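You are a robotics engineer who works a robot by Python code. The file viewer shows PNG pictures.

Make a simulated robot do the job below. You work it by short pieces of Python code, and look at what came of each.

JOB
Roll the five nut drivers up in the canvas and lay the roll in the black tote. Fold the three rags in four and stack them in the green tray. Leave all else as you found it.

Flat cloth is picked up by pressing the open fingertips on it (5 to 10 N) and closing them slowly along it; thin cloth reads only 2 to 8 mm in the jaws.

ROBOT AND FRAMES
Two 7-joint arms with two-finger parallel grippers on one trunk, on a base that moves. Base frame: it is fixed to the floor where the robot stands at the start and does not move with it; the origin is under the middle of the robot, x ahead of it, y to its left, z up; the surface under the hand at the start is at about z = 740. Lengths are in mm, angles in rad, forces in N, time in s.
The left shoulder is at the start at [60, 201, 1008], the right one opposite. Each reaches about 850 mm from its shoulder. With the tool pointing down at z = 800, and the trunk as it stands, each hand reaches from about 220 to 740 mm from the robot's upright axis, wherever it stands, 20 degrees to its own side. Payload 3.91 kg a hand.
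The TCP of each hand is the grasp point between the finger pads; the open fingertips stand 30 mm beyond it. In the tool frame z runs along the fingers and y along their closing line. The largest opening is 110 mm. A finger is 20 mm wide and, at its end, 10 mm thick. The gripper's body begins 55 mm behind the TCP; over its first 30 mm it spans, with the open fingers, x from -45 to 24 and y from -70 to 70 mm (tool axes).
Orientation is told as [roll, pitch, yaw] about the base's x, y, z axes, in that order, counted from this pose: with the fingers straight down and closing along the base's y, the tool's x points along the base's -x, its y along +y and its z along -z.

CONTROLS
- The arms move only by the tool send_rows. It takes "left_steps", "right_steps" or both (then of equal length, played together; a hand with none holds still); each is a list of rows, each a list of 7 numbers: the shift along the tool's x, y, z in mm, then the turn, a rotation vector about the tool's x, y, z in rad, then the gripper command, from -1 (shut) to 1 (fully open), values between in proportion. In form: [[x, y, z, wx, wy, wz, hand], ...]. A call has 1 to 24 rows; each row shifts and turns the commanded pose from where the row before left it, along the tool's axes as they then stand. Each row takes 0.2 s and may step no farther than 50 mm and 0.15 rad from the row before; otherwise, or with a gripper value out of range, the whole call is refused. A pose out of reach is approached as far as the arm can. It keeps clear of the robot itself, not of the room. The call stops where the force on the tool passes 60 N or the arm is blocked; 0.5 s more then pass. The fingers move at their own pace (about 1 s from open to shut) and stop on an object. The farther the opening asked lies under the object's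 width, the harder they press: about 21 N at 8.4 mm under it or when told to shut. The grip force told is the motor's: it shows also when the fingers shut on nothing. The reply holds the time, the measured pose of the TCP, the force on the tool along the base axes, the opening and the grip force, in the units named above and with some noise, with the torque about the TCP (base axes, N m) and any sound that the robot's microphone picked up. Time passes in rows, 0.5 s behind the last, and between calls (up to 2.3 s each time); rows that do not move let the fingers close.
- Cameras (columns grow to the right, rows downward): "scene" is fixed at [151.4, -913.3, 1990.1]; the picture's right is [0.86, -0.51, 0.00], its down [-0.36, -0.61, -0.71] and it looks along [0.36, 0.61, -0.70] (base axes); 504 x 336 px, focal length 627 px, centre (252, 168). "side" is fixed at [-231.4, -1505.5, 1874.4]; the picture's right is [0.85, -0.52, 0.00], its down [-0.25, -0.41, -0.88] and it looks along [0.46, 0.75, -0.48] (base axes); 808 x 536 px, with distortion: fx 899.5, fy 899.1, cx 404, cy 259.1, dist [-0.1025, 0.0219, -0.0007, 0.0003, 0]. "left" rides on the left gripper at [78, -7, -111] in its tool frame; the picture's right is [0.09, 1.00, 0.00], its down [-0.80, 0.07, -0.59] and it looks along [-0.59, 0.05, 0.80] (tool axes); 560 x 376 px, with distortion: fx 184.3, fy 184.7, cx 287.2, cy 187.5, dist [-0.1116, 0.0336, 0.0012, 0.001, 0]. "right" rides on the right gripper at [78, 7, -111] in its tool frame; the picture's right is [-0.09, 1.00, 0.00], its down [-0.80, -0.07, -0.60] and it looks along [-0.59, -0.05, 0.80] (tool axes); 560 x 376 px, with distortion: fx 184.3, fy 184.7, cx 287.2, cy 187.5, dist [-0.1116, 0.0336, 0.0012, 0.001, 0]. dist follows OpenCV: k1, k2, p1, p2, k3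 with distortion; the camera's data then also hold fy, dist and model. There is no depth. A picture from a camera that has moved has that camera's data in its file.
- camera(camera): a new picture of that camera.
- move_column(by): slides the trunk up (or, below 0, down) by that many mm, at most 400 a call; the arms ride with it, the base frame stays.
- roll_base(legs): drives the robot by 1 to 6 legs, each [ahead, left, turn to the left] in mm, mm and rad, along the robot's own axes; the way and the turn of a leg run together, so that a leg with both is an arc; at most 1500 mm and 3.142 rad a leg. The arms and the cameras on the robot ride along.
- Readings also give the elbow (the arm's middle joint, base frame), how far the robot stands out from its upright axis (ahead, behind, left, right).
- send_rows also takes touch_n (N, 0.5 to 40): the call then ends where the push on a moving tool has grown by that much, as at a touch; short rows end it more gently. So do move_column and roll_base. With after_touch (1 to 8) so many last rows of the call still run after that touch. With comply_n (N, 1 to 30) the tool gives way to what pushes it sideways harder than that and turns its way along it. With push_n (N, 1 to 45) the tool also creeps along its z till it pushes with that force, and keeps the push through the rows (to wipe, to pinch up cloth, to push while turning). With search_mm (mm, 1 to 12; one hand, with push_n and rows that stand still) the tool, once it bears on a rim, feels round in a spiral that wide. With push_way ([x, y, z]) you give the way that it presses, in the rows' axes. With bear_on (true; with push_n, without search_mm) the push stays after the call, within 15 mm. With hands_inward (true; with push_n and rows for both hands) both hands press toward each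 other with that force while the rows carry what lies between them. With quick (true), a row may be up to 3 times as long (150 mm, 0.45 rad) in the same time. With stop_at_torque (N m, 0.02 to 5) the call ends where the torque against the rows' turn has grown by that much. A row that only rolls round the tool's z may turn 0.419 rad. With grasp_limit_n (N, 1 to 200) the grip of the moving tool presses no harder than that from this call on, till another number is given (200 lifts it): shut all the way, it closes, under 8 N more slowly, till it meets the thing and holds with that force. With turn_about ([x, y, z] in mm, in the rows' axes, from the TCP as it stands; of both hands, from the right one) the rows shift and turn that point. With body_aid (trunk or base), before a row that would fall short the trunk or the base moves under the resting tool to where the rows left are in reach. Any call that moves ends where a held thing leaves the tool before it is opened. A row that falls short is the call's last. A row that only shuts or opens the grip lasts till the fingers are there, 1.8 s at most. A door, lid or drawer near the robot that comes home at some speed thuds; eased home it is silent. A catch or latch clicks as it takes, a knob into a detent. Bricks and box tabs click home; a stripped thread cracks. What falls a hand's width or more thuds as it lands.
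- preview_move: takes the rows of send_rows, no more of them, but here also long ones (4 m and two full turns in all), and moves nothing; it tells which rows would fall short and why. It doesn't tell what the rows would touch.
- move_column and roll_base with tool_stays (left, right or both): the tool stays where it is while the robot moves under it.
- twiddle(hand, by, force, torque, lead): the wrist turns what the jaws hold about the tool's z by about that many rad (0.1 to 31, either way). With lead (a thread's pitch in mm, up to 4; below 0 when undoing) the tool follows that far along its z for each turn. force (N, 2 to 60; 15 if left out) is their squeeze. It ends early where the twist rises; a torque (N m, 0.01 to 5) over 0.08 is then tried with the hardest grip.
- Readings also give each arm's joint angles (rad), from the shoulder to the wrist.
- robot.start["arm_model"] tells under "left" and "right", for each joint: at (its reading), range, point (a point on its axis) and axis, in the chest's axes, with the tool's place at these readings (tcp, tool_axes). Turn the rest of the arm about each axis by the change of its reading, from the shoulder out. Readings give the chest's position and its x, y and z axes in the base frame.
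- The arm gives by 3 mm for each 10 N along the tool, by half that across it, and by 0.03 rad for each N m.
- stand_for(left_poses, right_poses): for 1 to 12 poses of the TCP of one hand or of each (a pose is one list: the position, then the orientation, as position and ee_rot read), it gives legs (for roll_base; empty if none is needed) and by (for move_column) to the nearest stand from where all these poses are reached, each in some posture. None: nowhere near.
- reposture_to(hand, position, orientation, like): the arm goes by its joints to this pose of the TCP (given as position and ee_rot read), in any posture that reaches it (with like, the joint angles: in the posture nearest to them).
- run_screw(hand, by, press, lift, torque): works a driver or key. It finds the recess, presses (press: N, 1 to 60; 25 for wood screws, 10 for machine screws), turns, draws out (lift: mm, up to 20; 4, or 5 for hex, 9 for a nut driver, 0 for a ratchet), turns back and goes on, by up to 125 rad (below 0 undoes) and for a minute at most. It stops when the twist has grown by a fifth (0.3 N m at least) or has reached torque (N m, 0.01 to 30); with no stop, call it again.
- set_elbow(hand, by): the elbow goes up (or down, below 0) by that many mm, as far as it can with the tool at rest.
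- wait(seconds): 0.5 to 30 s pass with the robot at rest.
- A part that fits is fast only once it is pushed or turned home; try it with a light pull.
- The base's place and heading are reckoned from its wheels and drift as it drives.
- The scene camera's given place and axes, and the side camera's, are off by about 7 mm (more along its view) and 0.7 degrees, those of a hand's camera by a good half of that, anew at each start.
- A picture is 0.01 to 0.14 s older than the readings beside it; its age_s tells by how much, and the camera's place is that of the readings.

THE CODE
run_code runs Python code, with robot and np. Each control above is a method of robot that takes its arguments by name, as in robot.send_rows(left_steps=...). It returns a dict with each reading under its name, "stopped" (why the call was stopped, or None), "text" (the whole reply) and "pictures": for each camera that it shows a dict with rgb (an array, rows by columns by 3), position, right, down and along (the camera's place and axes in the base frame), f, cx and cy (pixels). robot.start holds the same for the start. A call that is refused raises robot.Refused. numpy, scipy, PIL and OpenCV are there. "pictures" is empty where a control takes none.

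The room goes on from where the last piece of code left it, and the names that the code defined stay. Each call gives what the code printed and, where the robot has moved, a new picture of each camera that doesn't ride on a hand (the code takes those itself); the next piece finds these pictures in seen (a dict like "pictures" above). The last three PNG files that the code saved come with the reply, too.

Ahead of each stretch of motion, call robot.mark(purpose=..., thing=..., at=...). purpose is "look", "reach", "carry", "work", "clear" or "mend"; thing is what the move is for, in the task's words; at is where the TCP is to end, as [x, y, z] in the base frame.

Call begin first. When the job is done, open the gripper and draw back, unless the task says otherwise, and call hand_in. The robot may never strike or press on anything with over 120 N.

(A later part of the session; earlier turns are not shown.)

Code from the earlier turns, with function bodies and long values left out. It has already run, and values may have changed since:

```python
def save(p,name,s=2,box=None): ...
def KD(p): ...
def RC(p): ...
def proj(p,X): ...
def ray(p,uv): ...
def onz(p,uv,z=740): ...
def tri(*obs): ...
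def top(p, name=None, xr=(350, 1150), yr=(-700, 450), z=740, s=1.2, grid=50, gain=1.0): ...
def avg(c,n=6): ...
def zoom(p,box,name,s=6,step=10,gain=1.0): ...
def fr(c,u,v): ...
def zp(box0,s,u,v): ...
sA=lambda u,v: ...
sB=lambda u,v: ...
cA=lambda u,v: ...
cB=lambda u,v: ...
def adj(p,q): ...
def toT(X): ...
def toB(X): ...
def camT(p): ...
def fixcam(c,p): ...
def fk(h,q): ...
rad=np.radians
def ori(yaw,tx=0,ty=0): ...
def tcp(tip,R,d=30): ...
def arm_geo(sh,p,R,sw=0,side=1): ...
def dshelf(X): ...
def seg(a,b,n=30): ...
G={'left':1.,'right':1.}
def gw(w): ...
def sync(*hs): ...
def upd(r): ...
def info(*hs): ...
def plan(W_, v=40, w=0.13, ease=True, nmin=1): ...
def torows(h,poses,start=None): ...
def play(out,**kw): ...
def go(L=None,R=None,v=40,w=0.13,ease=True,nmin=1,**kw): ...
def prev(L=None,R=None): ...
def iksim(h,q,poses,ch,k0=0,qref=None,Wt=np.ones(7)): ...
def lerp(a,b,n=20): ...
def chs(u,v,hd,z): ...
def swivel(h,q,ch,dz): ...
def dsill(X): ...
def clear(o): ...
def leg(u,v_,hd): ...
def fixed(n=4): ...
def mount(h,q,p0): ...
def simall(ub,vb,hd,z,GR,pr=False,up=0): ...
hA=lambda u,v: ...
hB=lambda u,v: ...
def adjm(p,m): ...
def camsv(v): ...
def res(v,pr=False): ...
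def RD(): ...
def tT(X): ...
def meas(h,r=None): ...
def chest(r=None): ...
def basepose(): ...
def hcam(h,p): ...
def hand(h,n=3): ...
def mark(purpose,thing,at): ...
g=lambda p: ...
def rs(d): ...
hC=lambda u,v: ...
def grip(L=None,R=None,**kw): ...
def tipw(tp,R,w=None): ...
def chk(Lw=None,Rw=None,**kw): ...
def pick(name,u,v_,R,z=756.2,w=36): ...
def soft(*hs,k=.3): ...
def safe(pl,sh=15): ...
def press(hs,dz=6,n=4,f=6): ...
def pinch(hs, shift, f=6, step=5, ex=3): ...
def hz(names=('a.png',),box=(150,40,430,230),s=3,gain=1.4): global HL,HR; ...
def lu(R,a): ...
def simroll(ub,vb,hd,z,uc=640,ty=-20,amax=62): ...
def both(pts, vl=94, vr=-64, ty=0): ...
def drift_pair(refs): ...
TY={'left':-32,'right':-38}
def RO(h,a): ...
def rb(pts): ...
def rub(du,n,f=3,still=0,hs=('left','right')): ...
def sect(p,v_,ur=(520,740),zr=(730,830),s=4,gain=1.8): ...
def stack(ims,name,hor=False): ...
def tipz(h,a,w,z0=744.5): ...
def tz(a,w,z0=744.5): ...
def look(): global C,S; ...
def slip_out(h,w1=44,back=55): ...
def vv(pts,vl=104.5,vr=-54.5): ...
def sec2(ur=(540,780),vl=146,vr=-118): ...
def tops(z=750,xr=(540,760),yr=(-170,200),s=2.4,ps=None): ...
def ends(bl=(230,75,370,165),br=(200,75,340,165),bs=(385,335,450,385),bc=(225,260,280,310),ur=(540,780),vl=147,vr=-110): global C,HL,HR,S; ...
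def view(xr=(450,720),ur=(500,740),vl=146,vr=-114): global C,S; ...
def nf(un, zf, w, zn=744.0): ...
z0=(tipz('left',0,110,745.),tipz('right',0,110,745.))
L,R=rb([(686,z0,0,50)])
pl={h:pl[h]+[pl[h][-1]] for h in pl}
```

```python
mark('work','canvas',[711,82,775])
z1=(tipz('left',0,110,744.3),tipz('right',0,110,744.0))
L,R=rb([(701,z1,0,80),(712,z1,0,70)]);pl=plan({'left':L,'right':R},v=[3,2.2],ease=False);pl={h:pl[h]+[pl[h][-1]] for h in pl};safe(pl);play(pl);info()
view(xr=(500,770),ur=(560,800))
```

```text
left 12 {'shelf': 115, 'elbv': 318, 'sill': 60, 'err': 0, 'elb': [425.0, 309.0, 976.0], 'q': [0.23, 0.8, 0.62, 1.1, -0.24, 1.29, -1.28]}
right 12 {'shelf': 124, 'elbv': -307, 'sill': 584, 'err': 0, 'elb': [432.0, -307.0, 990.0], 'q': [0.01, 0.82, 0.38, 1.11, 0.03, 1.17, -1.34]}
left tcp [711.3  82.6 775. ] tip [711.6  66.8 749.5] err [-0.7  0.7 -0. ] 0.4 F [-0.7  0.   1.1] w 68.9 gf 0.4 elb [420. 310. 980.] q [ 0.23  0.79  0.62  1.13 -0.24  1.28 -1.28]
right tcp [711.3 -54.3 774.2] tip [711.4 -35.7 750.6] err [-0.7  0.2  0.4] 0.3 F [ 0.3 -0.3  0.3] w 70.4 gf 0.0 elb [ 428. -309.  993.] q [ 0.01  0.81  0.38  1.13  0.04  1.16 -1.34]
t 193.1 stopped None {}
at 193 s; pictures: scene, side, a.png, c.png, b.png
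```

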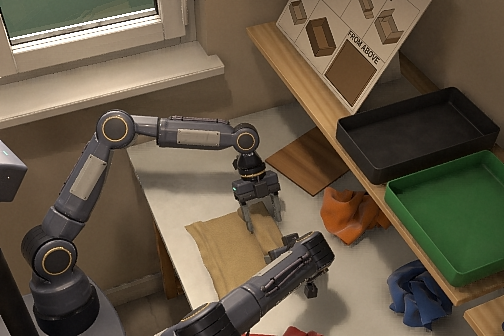

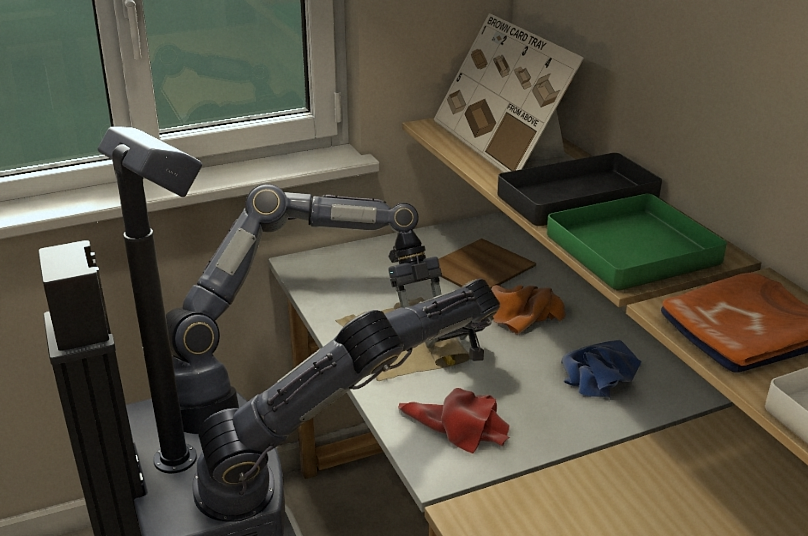

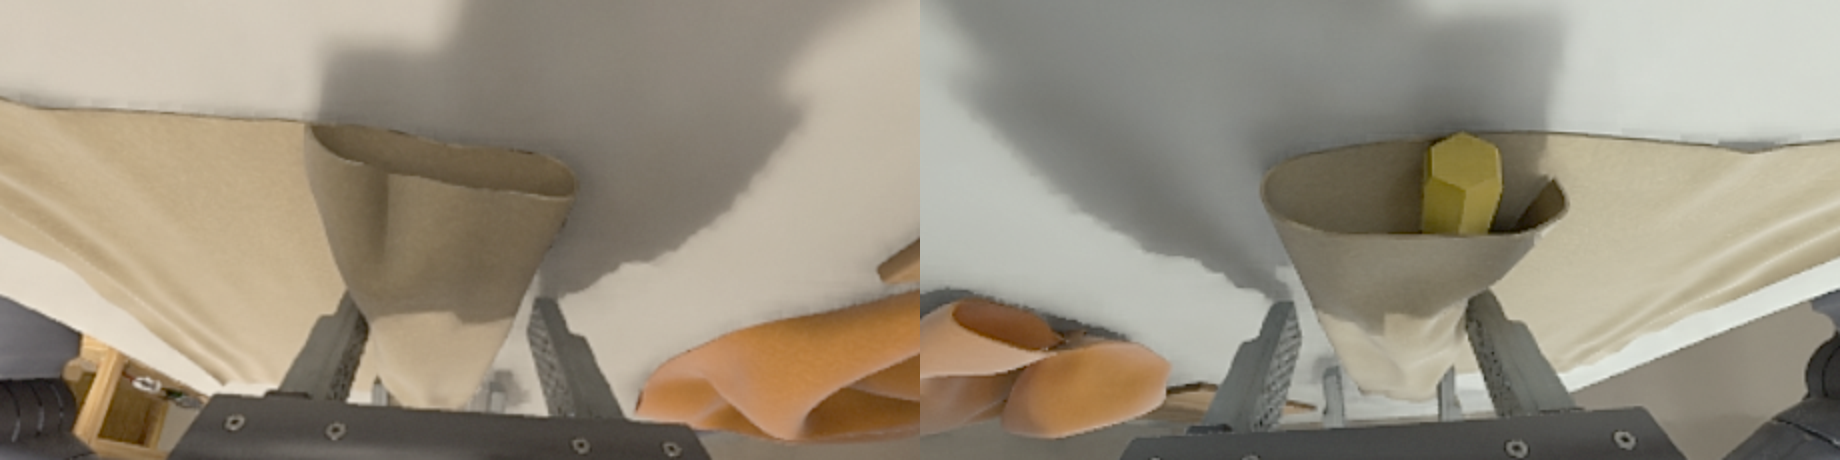

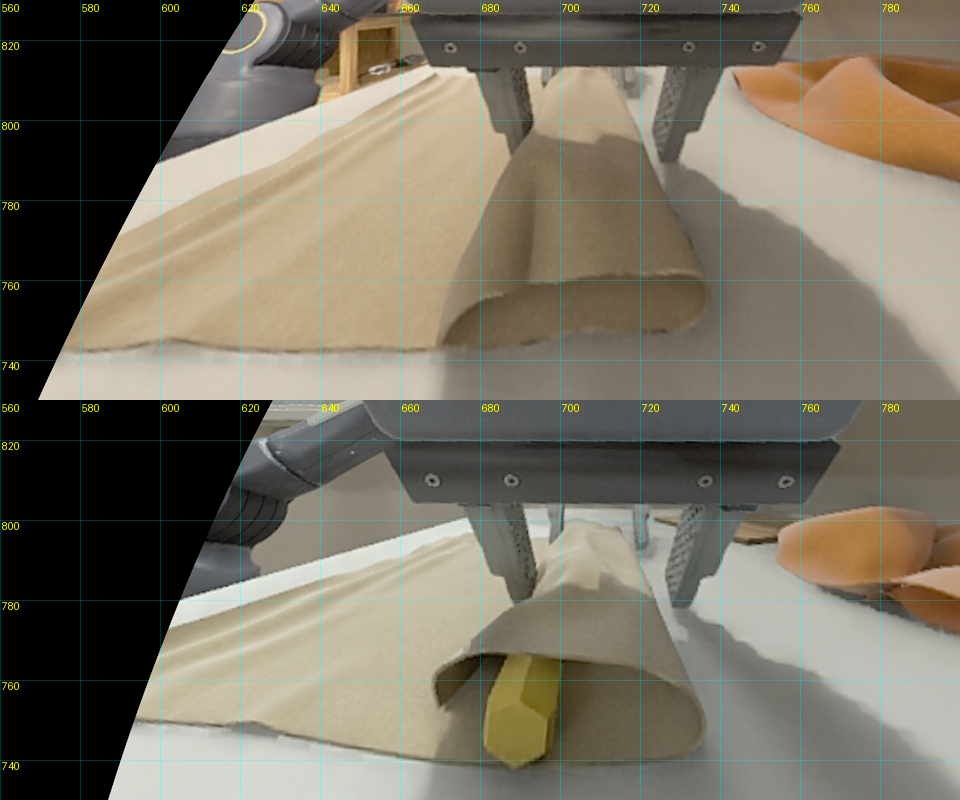

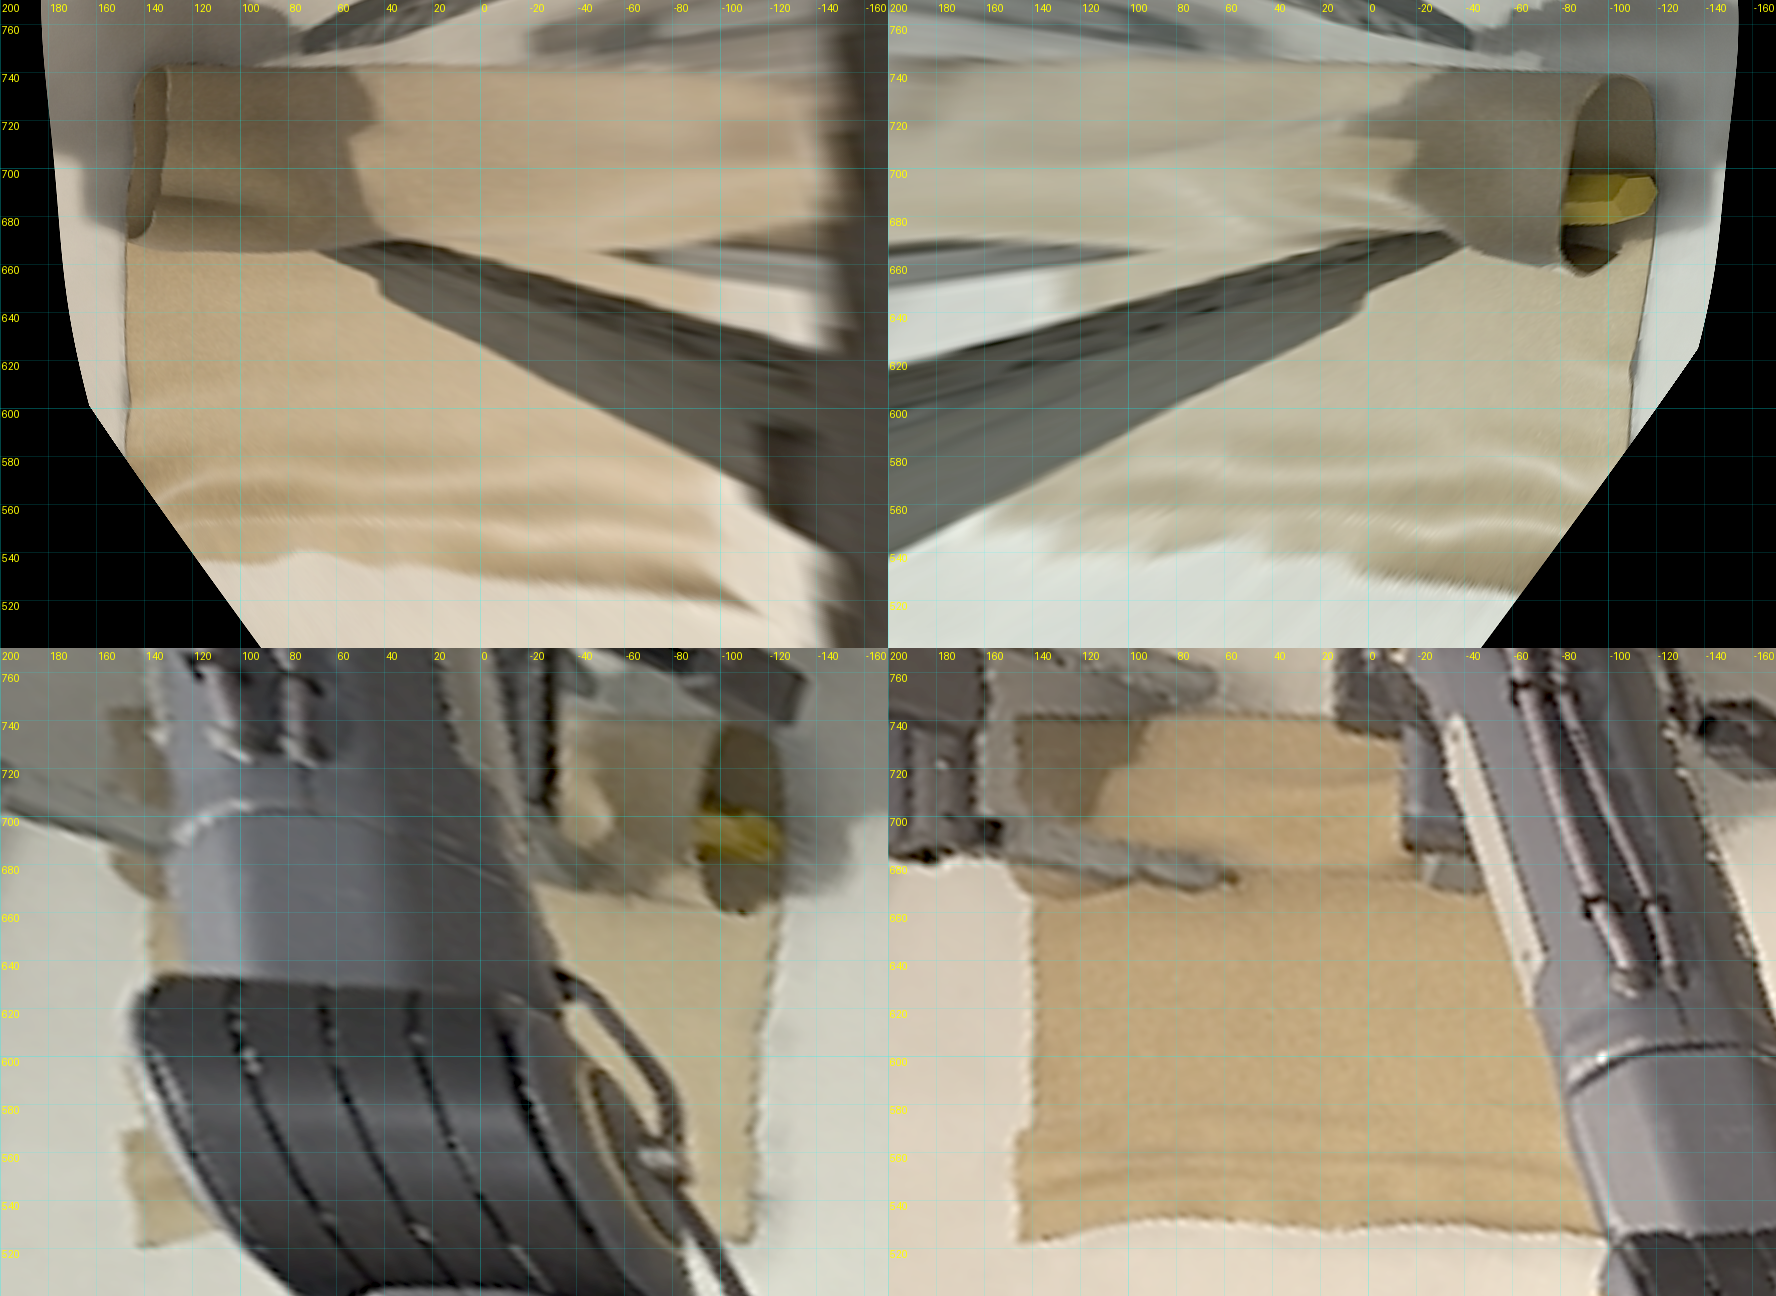

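```python
mark('work','canvas',[663,82,782])
L,R=rb([nf(665.5,773,70),nf(665,770,53),nf(664,761,51),nf(657,760,41),nf(649,760,31)]);pl=plan({'left':L,'right':R},v=[10,4,3,4.5,4.5],w=.1,ease=False);safe(pl);pl={h:pl[h]+[pl[h][-1]] for h in pl};play(pl);info()
view(xr=(500,770),ur=(560,800))
```

```text
left 15 {'shelf': 130, 'elbv': 342, 'sill': 45, 'err': 0, 'elb': [334.0, 342.0, 1031.0], 'q': [0.42, 0.5, 0.73, 1.66, -0.24, 0.72, -1.42]}
right 15 {'shelf': 136, 'elbv': -314, 'sill': 584, 'err': 0, 'elb': [355.0, -342.0, 1042.0], 'q': [0.11, 0.53, 0.47, 1.64, 0.03, 0.61, -1.54]}
left tcp [660.4  82.6 782.3] tip [670.4  66.7 758.9] err [-0.   0.7  0. ] 0.3 F [0.1 0.3 1.9] w 30.8 gf 0.0 elb [ 332.  343. 1030.] q [ 0.44  0.49  0.75  1.66 -0.25  0.72 -1.4 ]
right tcp [660.1 -53.7 781.5] tip [669.5 -35.3 759.8] err [-0.7  0.8  0.1] 0.4 F [ 0.3 -0.2  0.9] w 30.8 gf 0.3 elb [ 352. -344. 1043.] q [ 0.11  0.52  0.47  1.65  0.02  0.61 -1.53]
t 196.6 stopped None {}
at 197 s; pictures: scene, side, a.png, c.png, b.png
```

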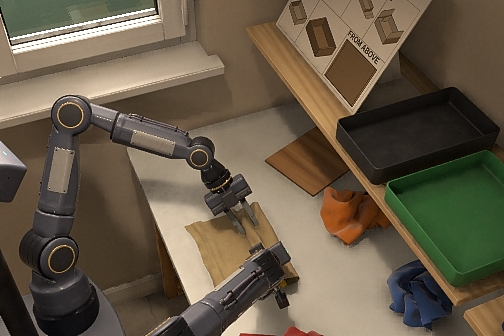

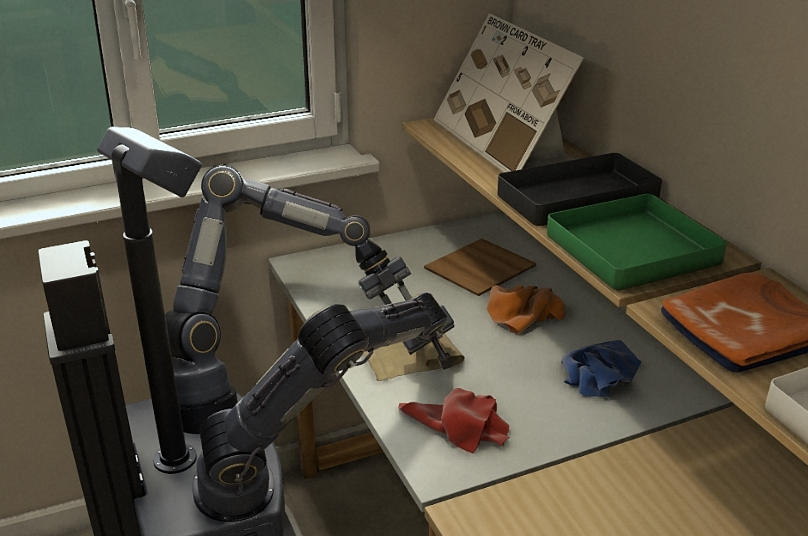

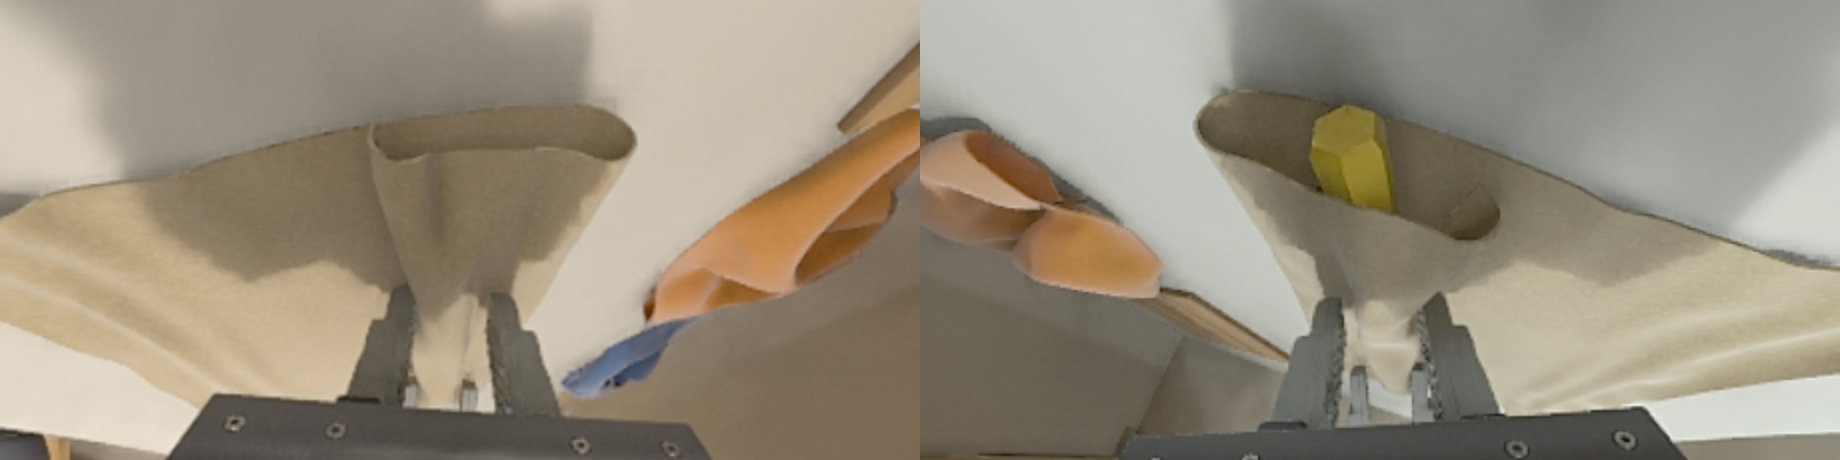

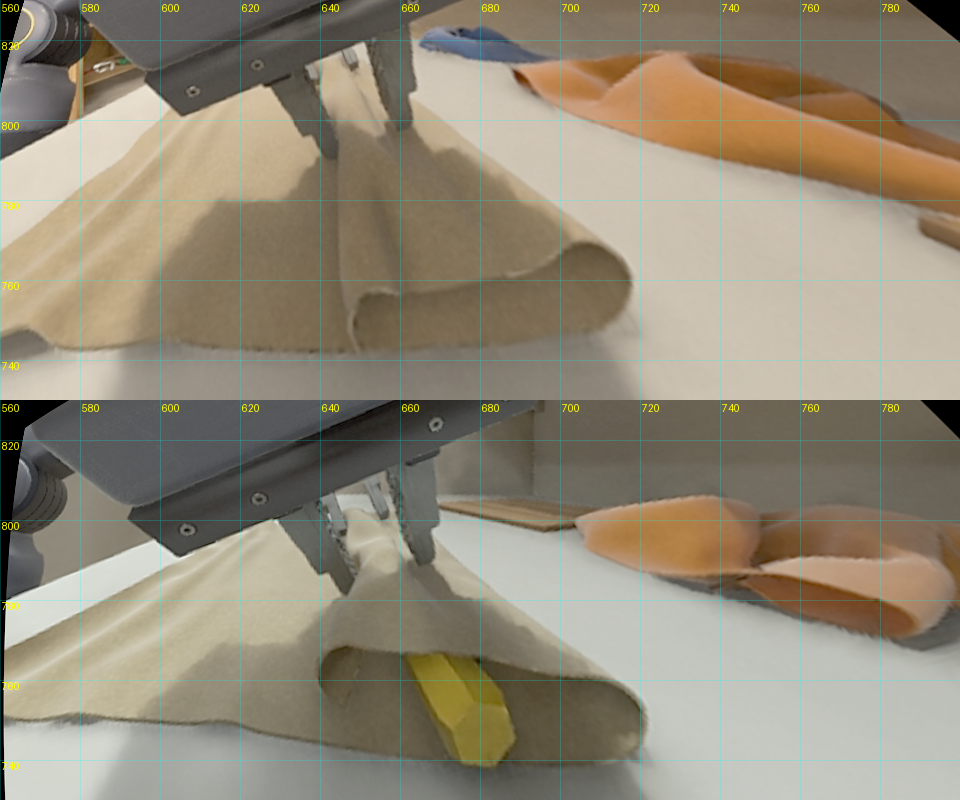

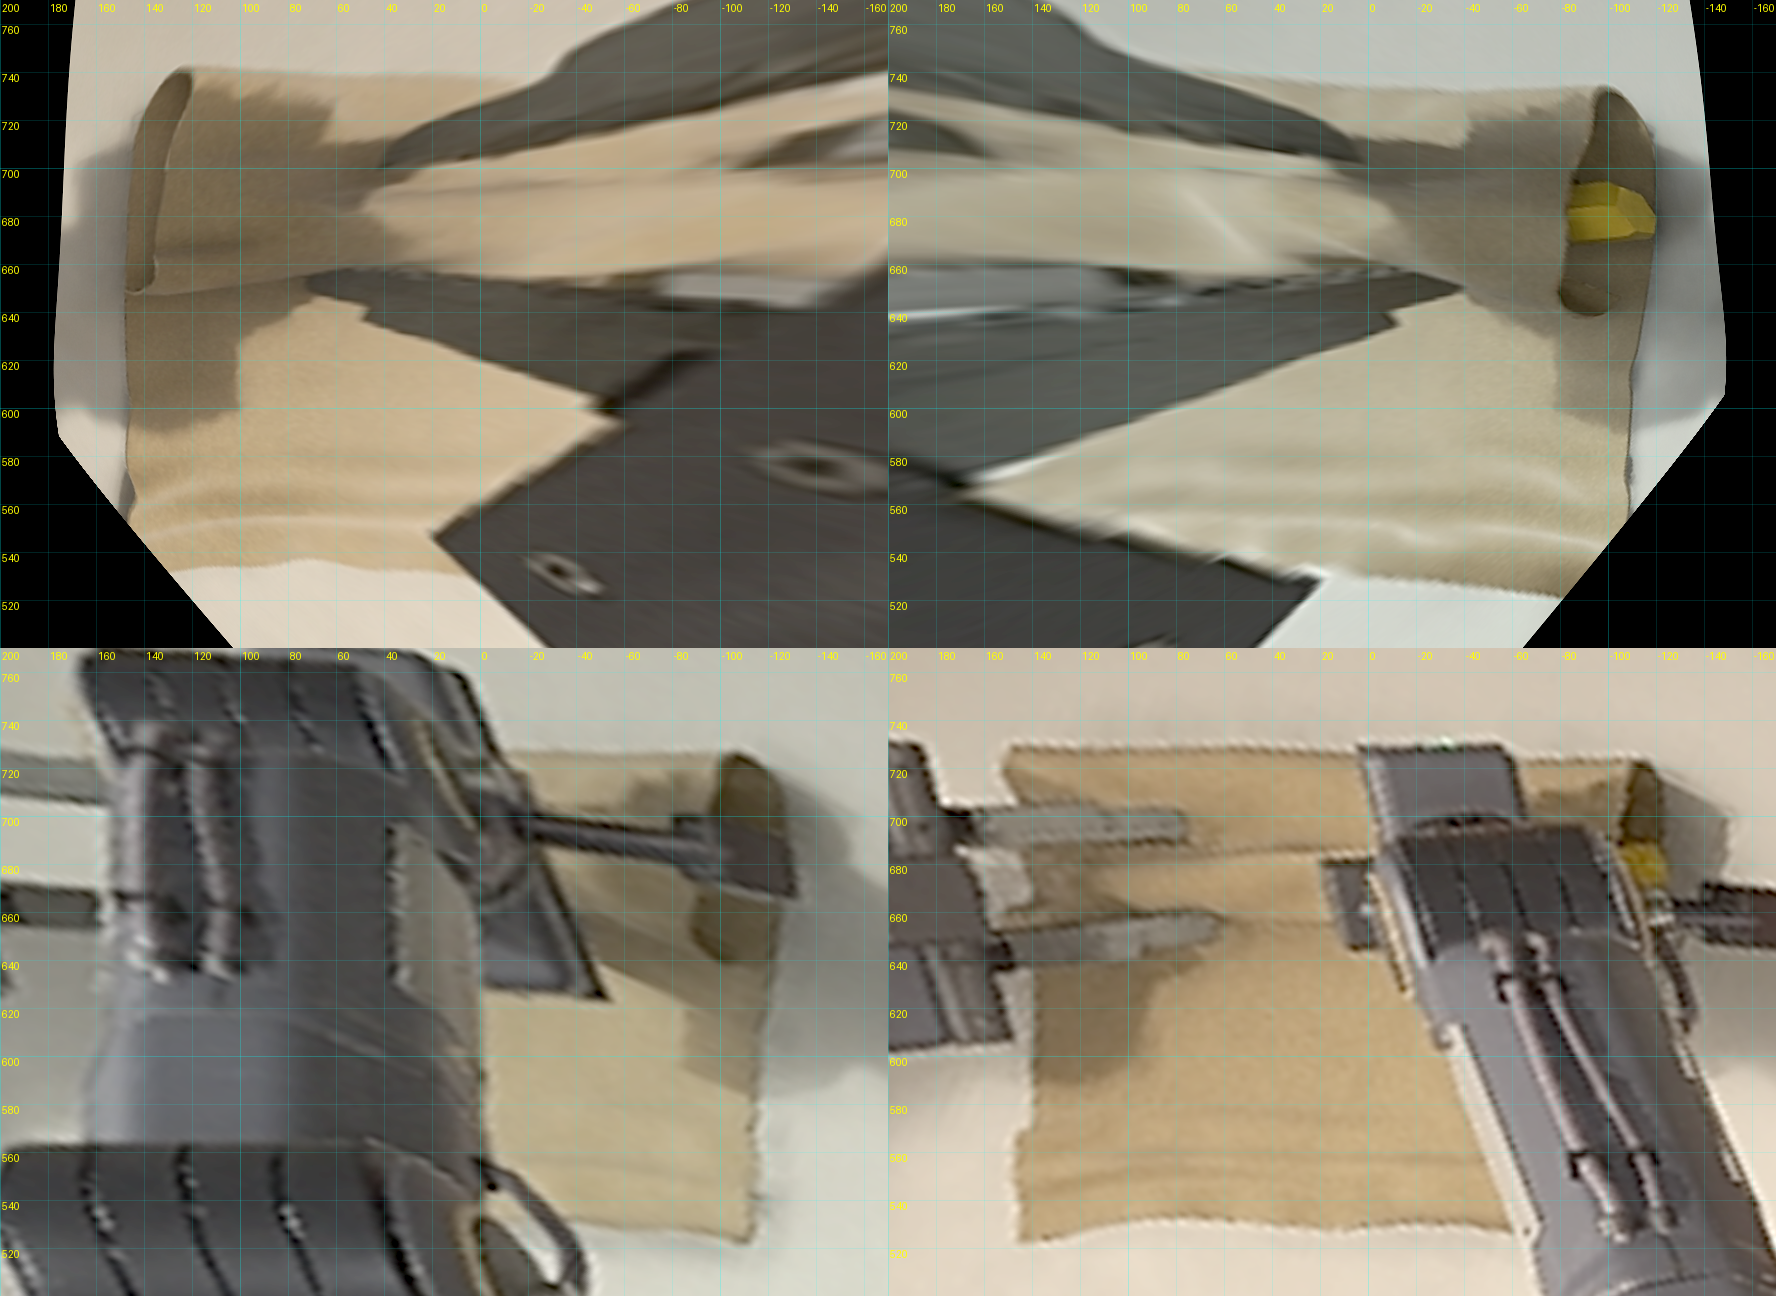

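```python
mark('work','canvas',[640,82,782])
L,R=rb([nf(641,759.5,26.5),nf(632,759.5,22)]);pl=plan({'left':L,'right':R},v=[4.5,4.5],w=.1,ease=False);safe(pl);pl={h:pl[h]+[pl[h][-1]] for h in pl};play(pl);info()
view(xr=(500,770),ur=(560,800))
```

```text
left 6 {'shelf': 230, 'elbv': 347, 'sill': 43, 'err': 0, 'elb': [304.0, 347.0, 1042.0], 'q': [0.52, 0.41, 0.8, 1.82, -0.23, 0.55, -1.46]}
right 6 {'shelf': 229, 'elbv': -344, 'sill': 584, 'err': 0, 'elb': [331.0, -351.0, 1051.0], 'q': [0.16, 0.45, 0.52, 1.8, 0.04, 0.45, -1.6]}
left tcp [635.7  82.4 781.4] tip [648.   66.7 759.1] err [0.2 0.5 0.3] 0.5 F [0.6 0.3 1.8] w 20.5 gf 2.6 elb [ 301.  345. 1044.] q [ 0.52  0.4   0.8   1.83 -0.23  0.55 -1.45]
right tcp [634.9 -54.  780.2] tip [646.3 -35.6 759.5] err [-1.1  0.4 -0. ] 0.3 F [ 0.6 -0.1  0.2] w 21.8 gf 0.0 elb [ 328. -352. 1053.] q [ 0.15  0.45  0.52  1.81  0.04  0.45 -1.59]
t 198.1 stopped None {}
at 198 s; pictures: scene, side, a.png, c.png, b.png
```

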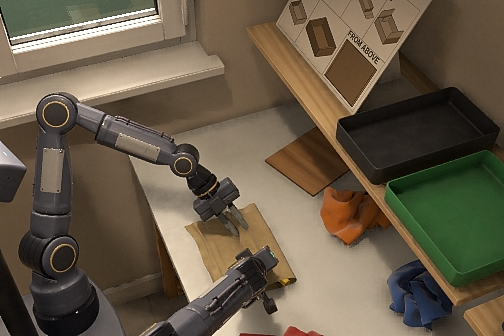

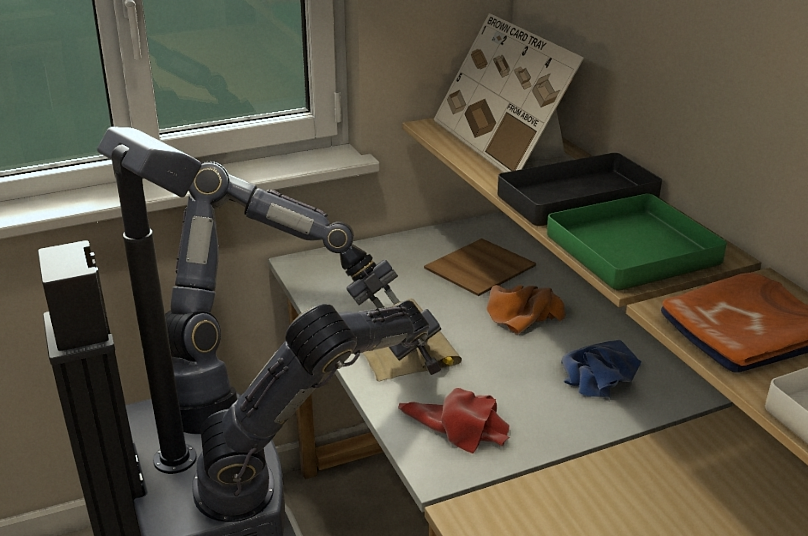

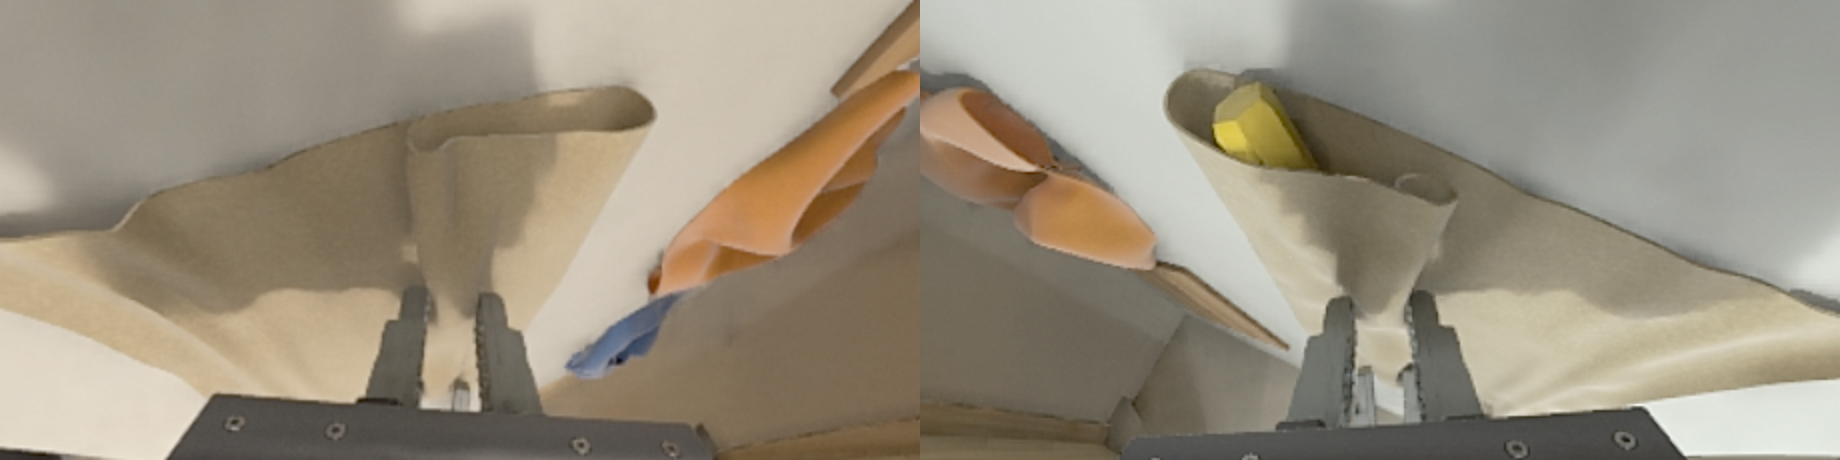

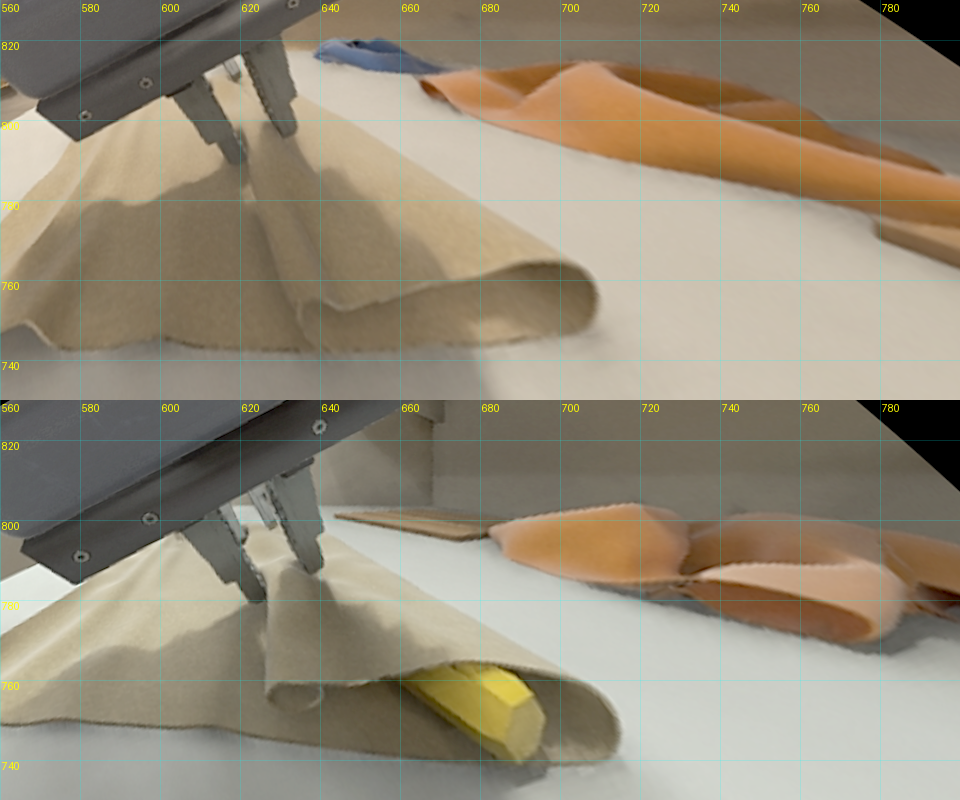

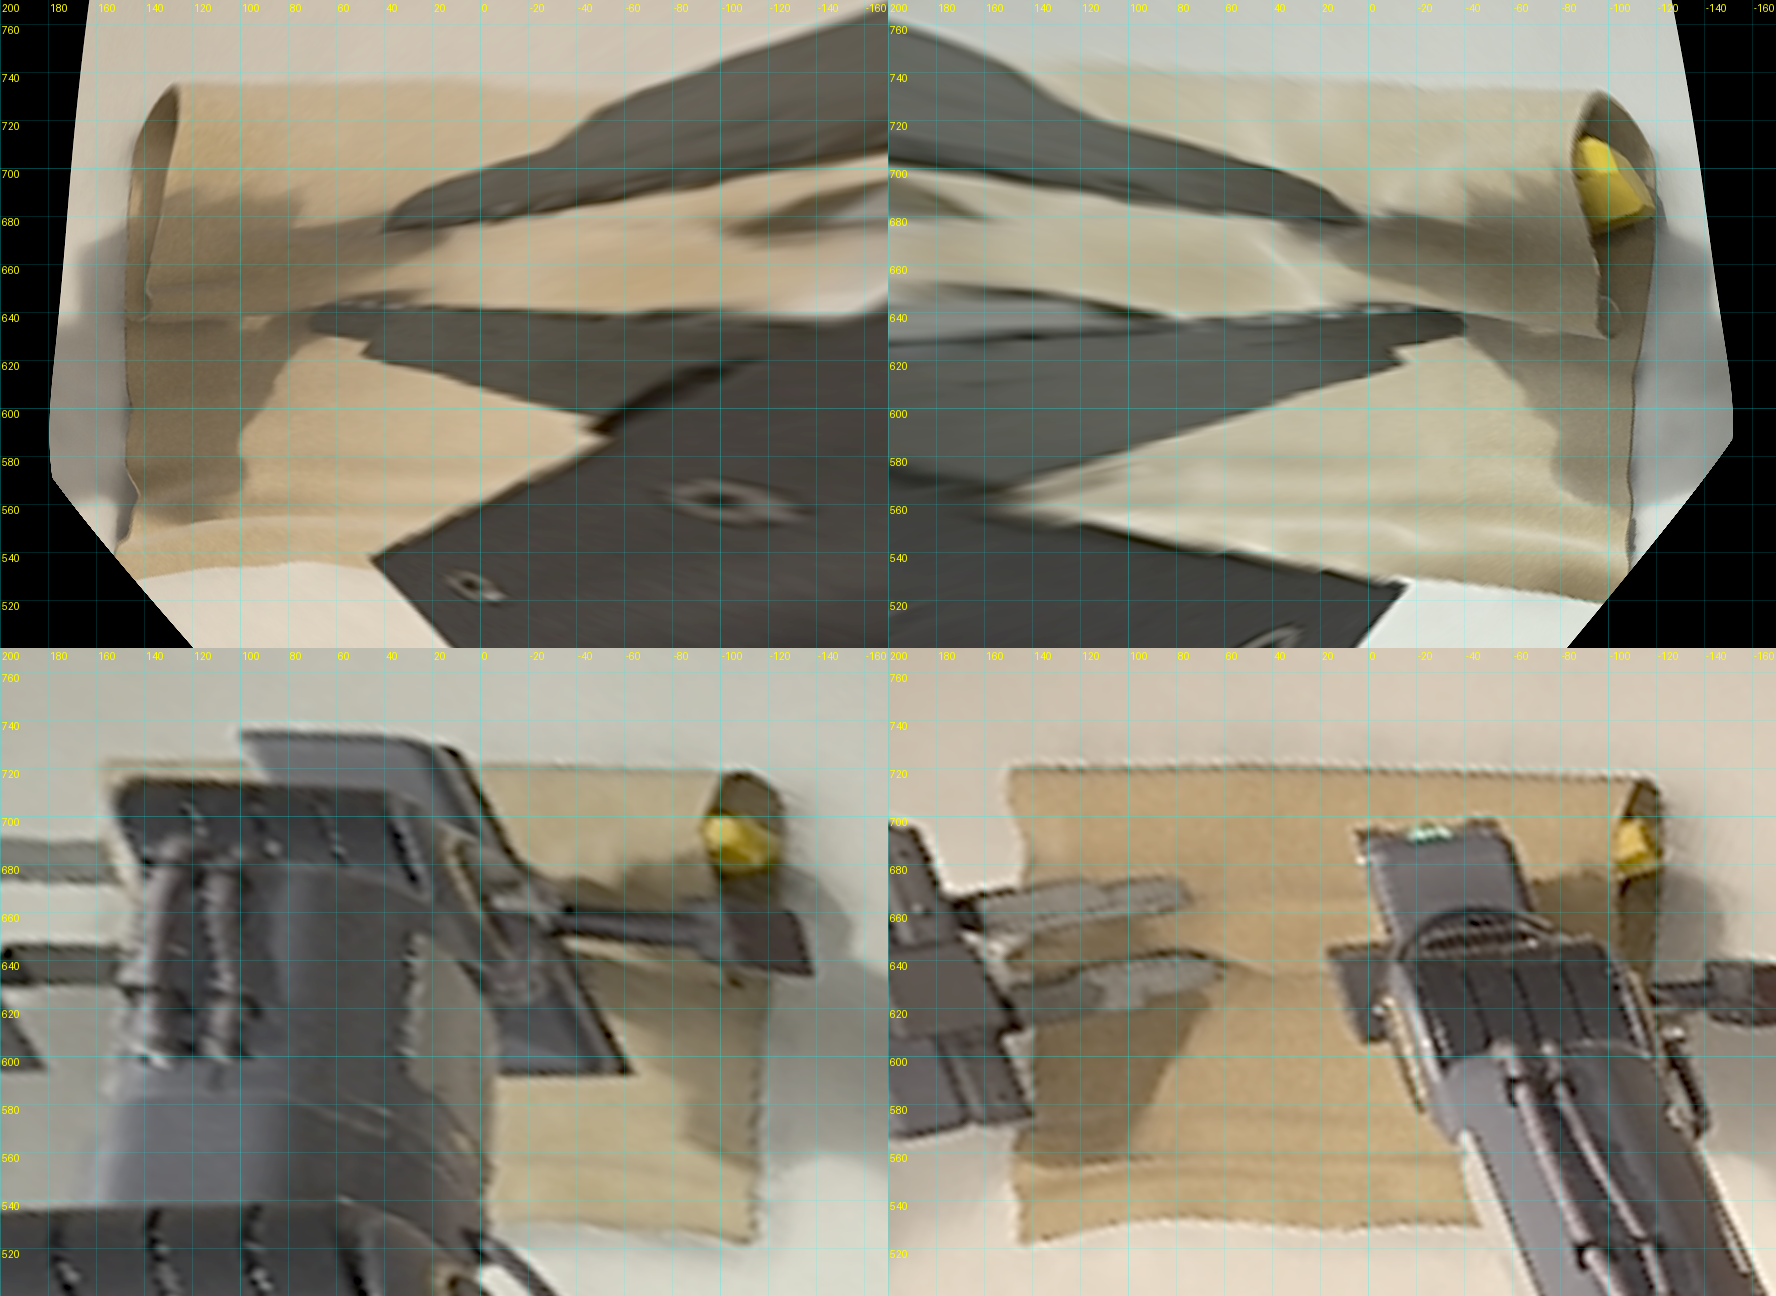

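```python
mark('work','canvas',[652,82,782])
L,R=rb([nf(636,762.5,21.5,747),nf(647,762.5,21.5,747),nf(650,759.5,21.5,744)]);pl=plan({'left':L,'right':R},v=[4,5,4],w=.1,ease=False)
for h in pl:pl[h]=[(a,b,G[h]) for a,b,_ in pl[h]]
safe(pl);play(pl);info()
view(xr=(500,770),ur=(560,800))
```

```text
left 5 {'shelf': 250, 'elbv': 347, 'sill': 43, 'err': 0, 'elb': [318.0, 347.0, 1036.0], 'q': [0.49, 0.45, 0.78, 1.77, -0.26, 0.57, -1.45]}
right 5 {'shelf': 249, 'elbv': -349, 'sill': 584, 'err': 0, 'elb': [343.0, -349.0, 1045.0], 'q': [0.15, 0.5, 0.51, 1.74, 0.02, 0.47, -1.6]}
left tcp [652.2  82.4 781.5] tip [664.8  66.6 759.4] err [-0.7  0.5  0.5] 0.3 F [-0.3  0.2  3.7] w 20.9 gf 1.6 elb [ 313.  345. 1038.] q [ 0.49  0.44  0.78  1.78 -0.26  0.56 -1.45]
right tcp [652.6 -53.7 780.4] tip [664.2 -35.2 759.9] err [-0.8  0.8  0.2] 0.2 F [ 0.4 -0.   0.5] w 21.8 gf 0.3 elb [ 340. -350. 1047.] q [ 0.15  0.49  0.51  1.76  0.02  0.46 -1.6 ]
t 199.5 stopped None {}
at 200 s; pictures: scene, side, a.png, c.png, b.png
```

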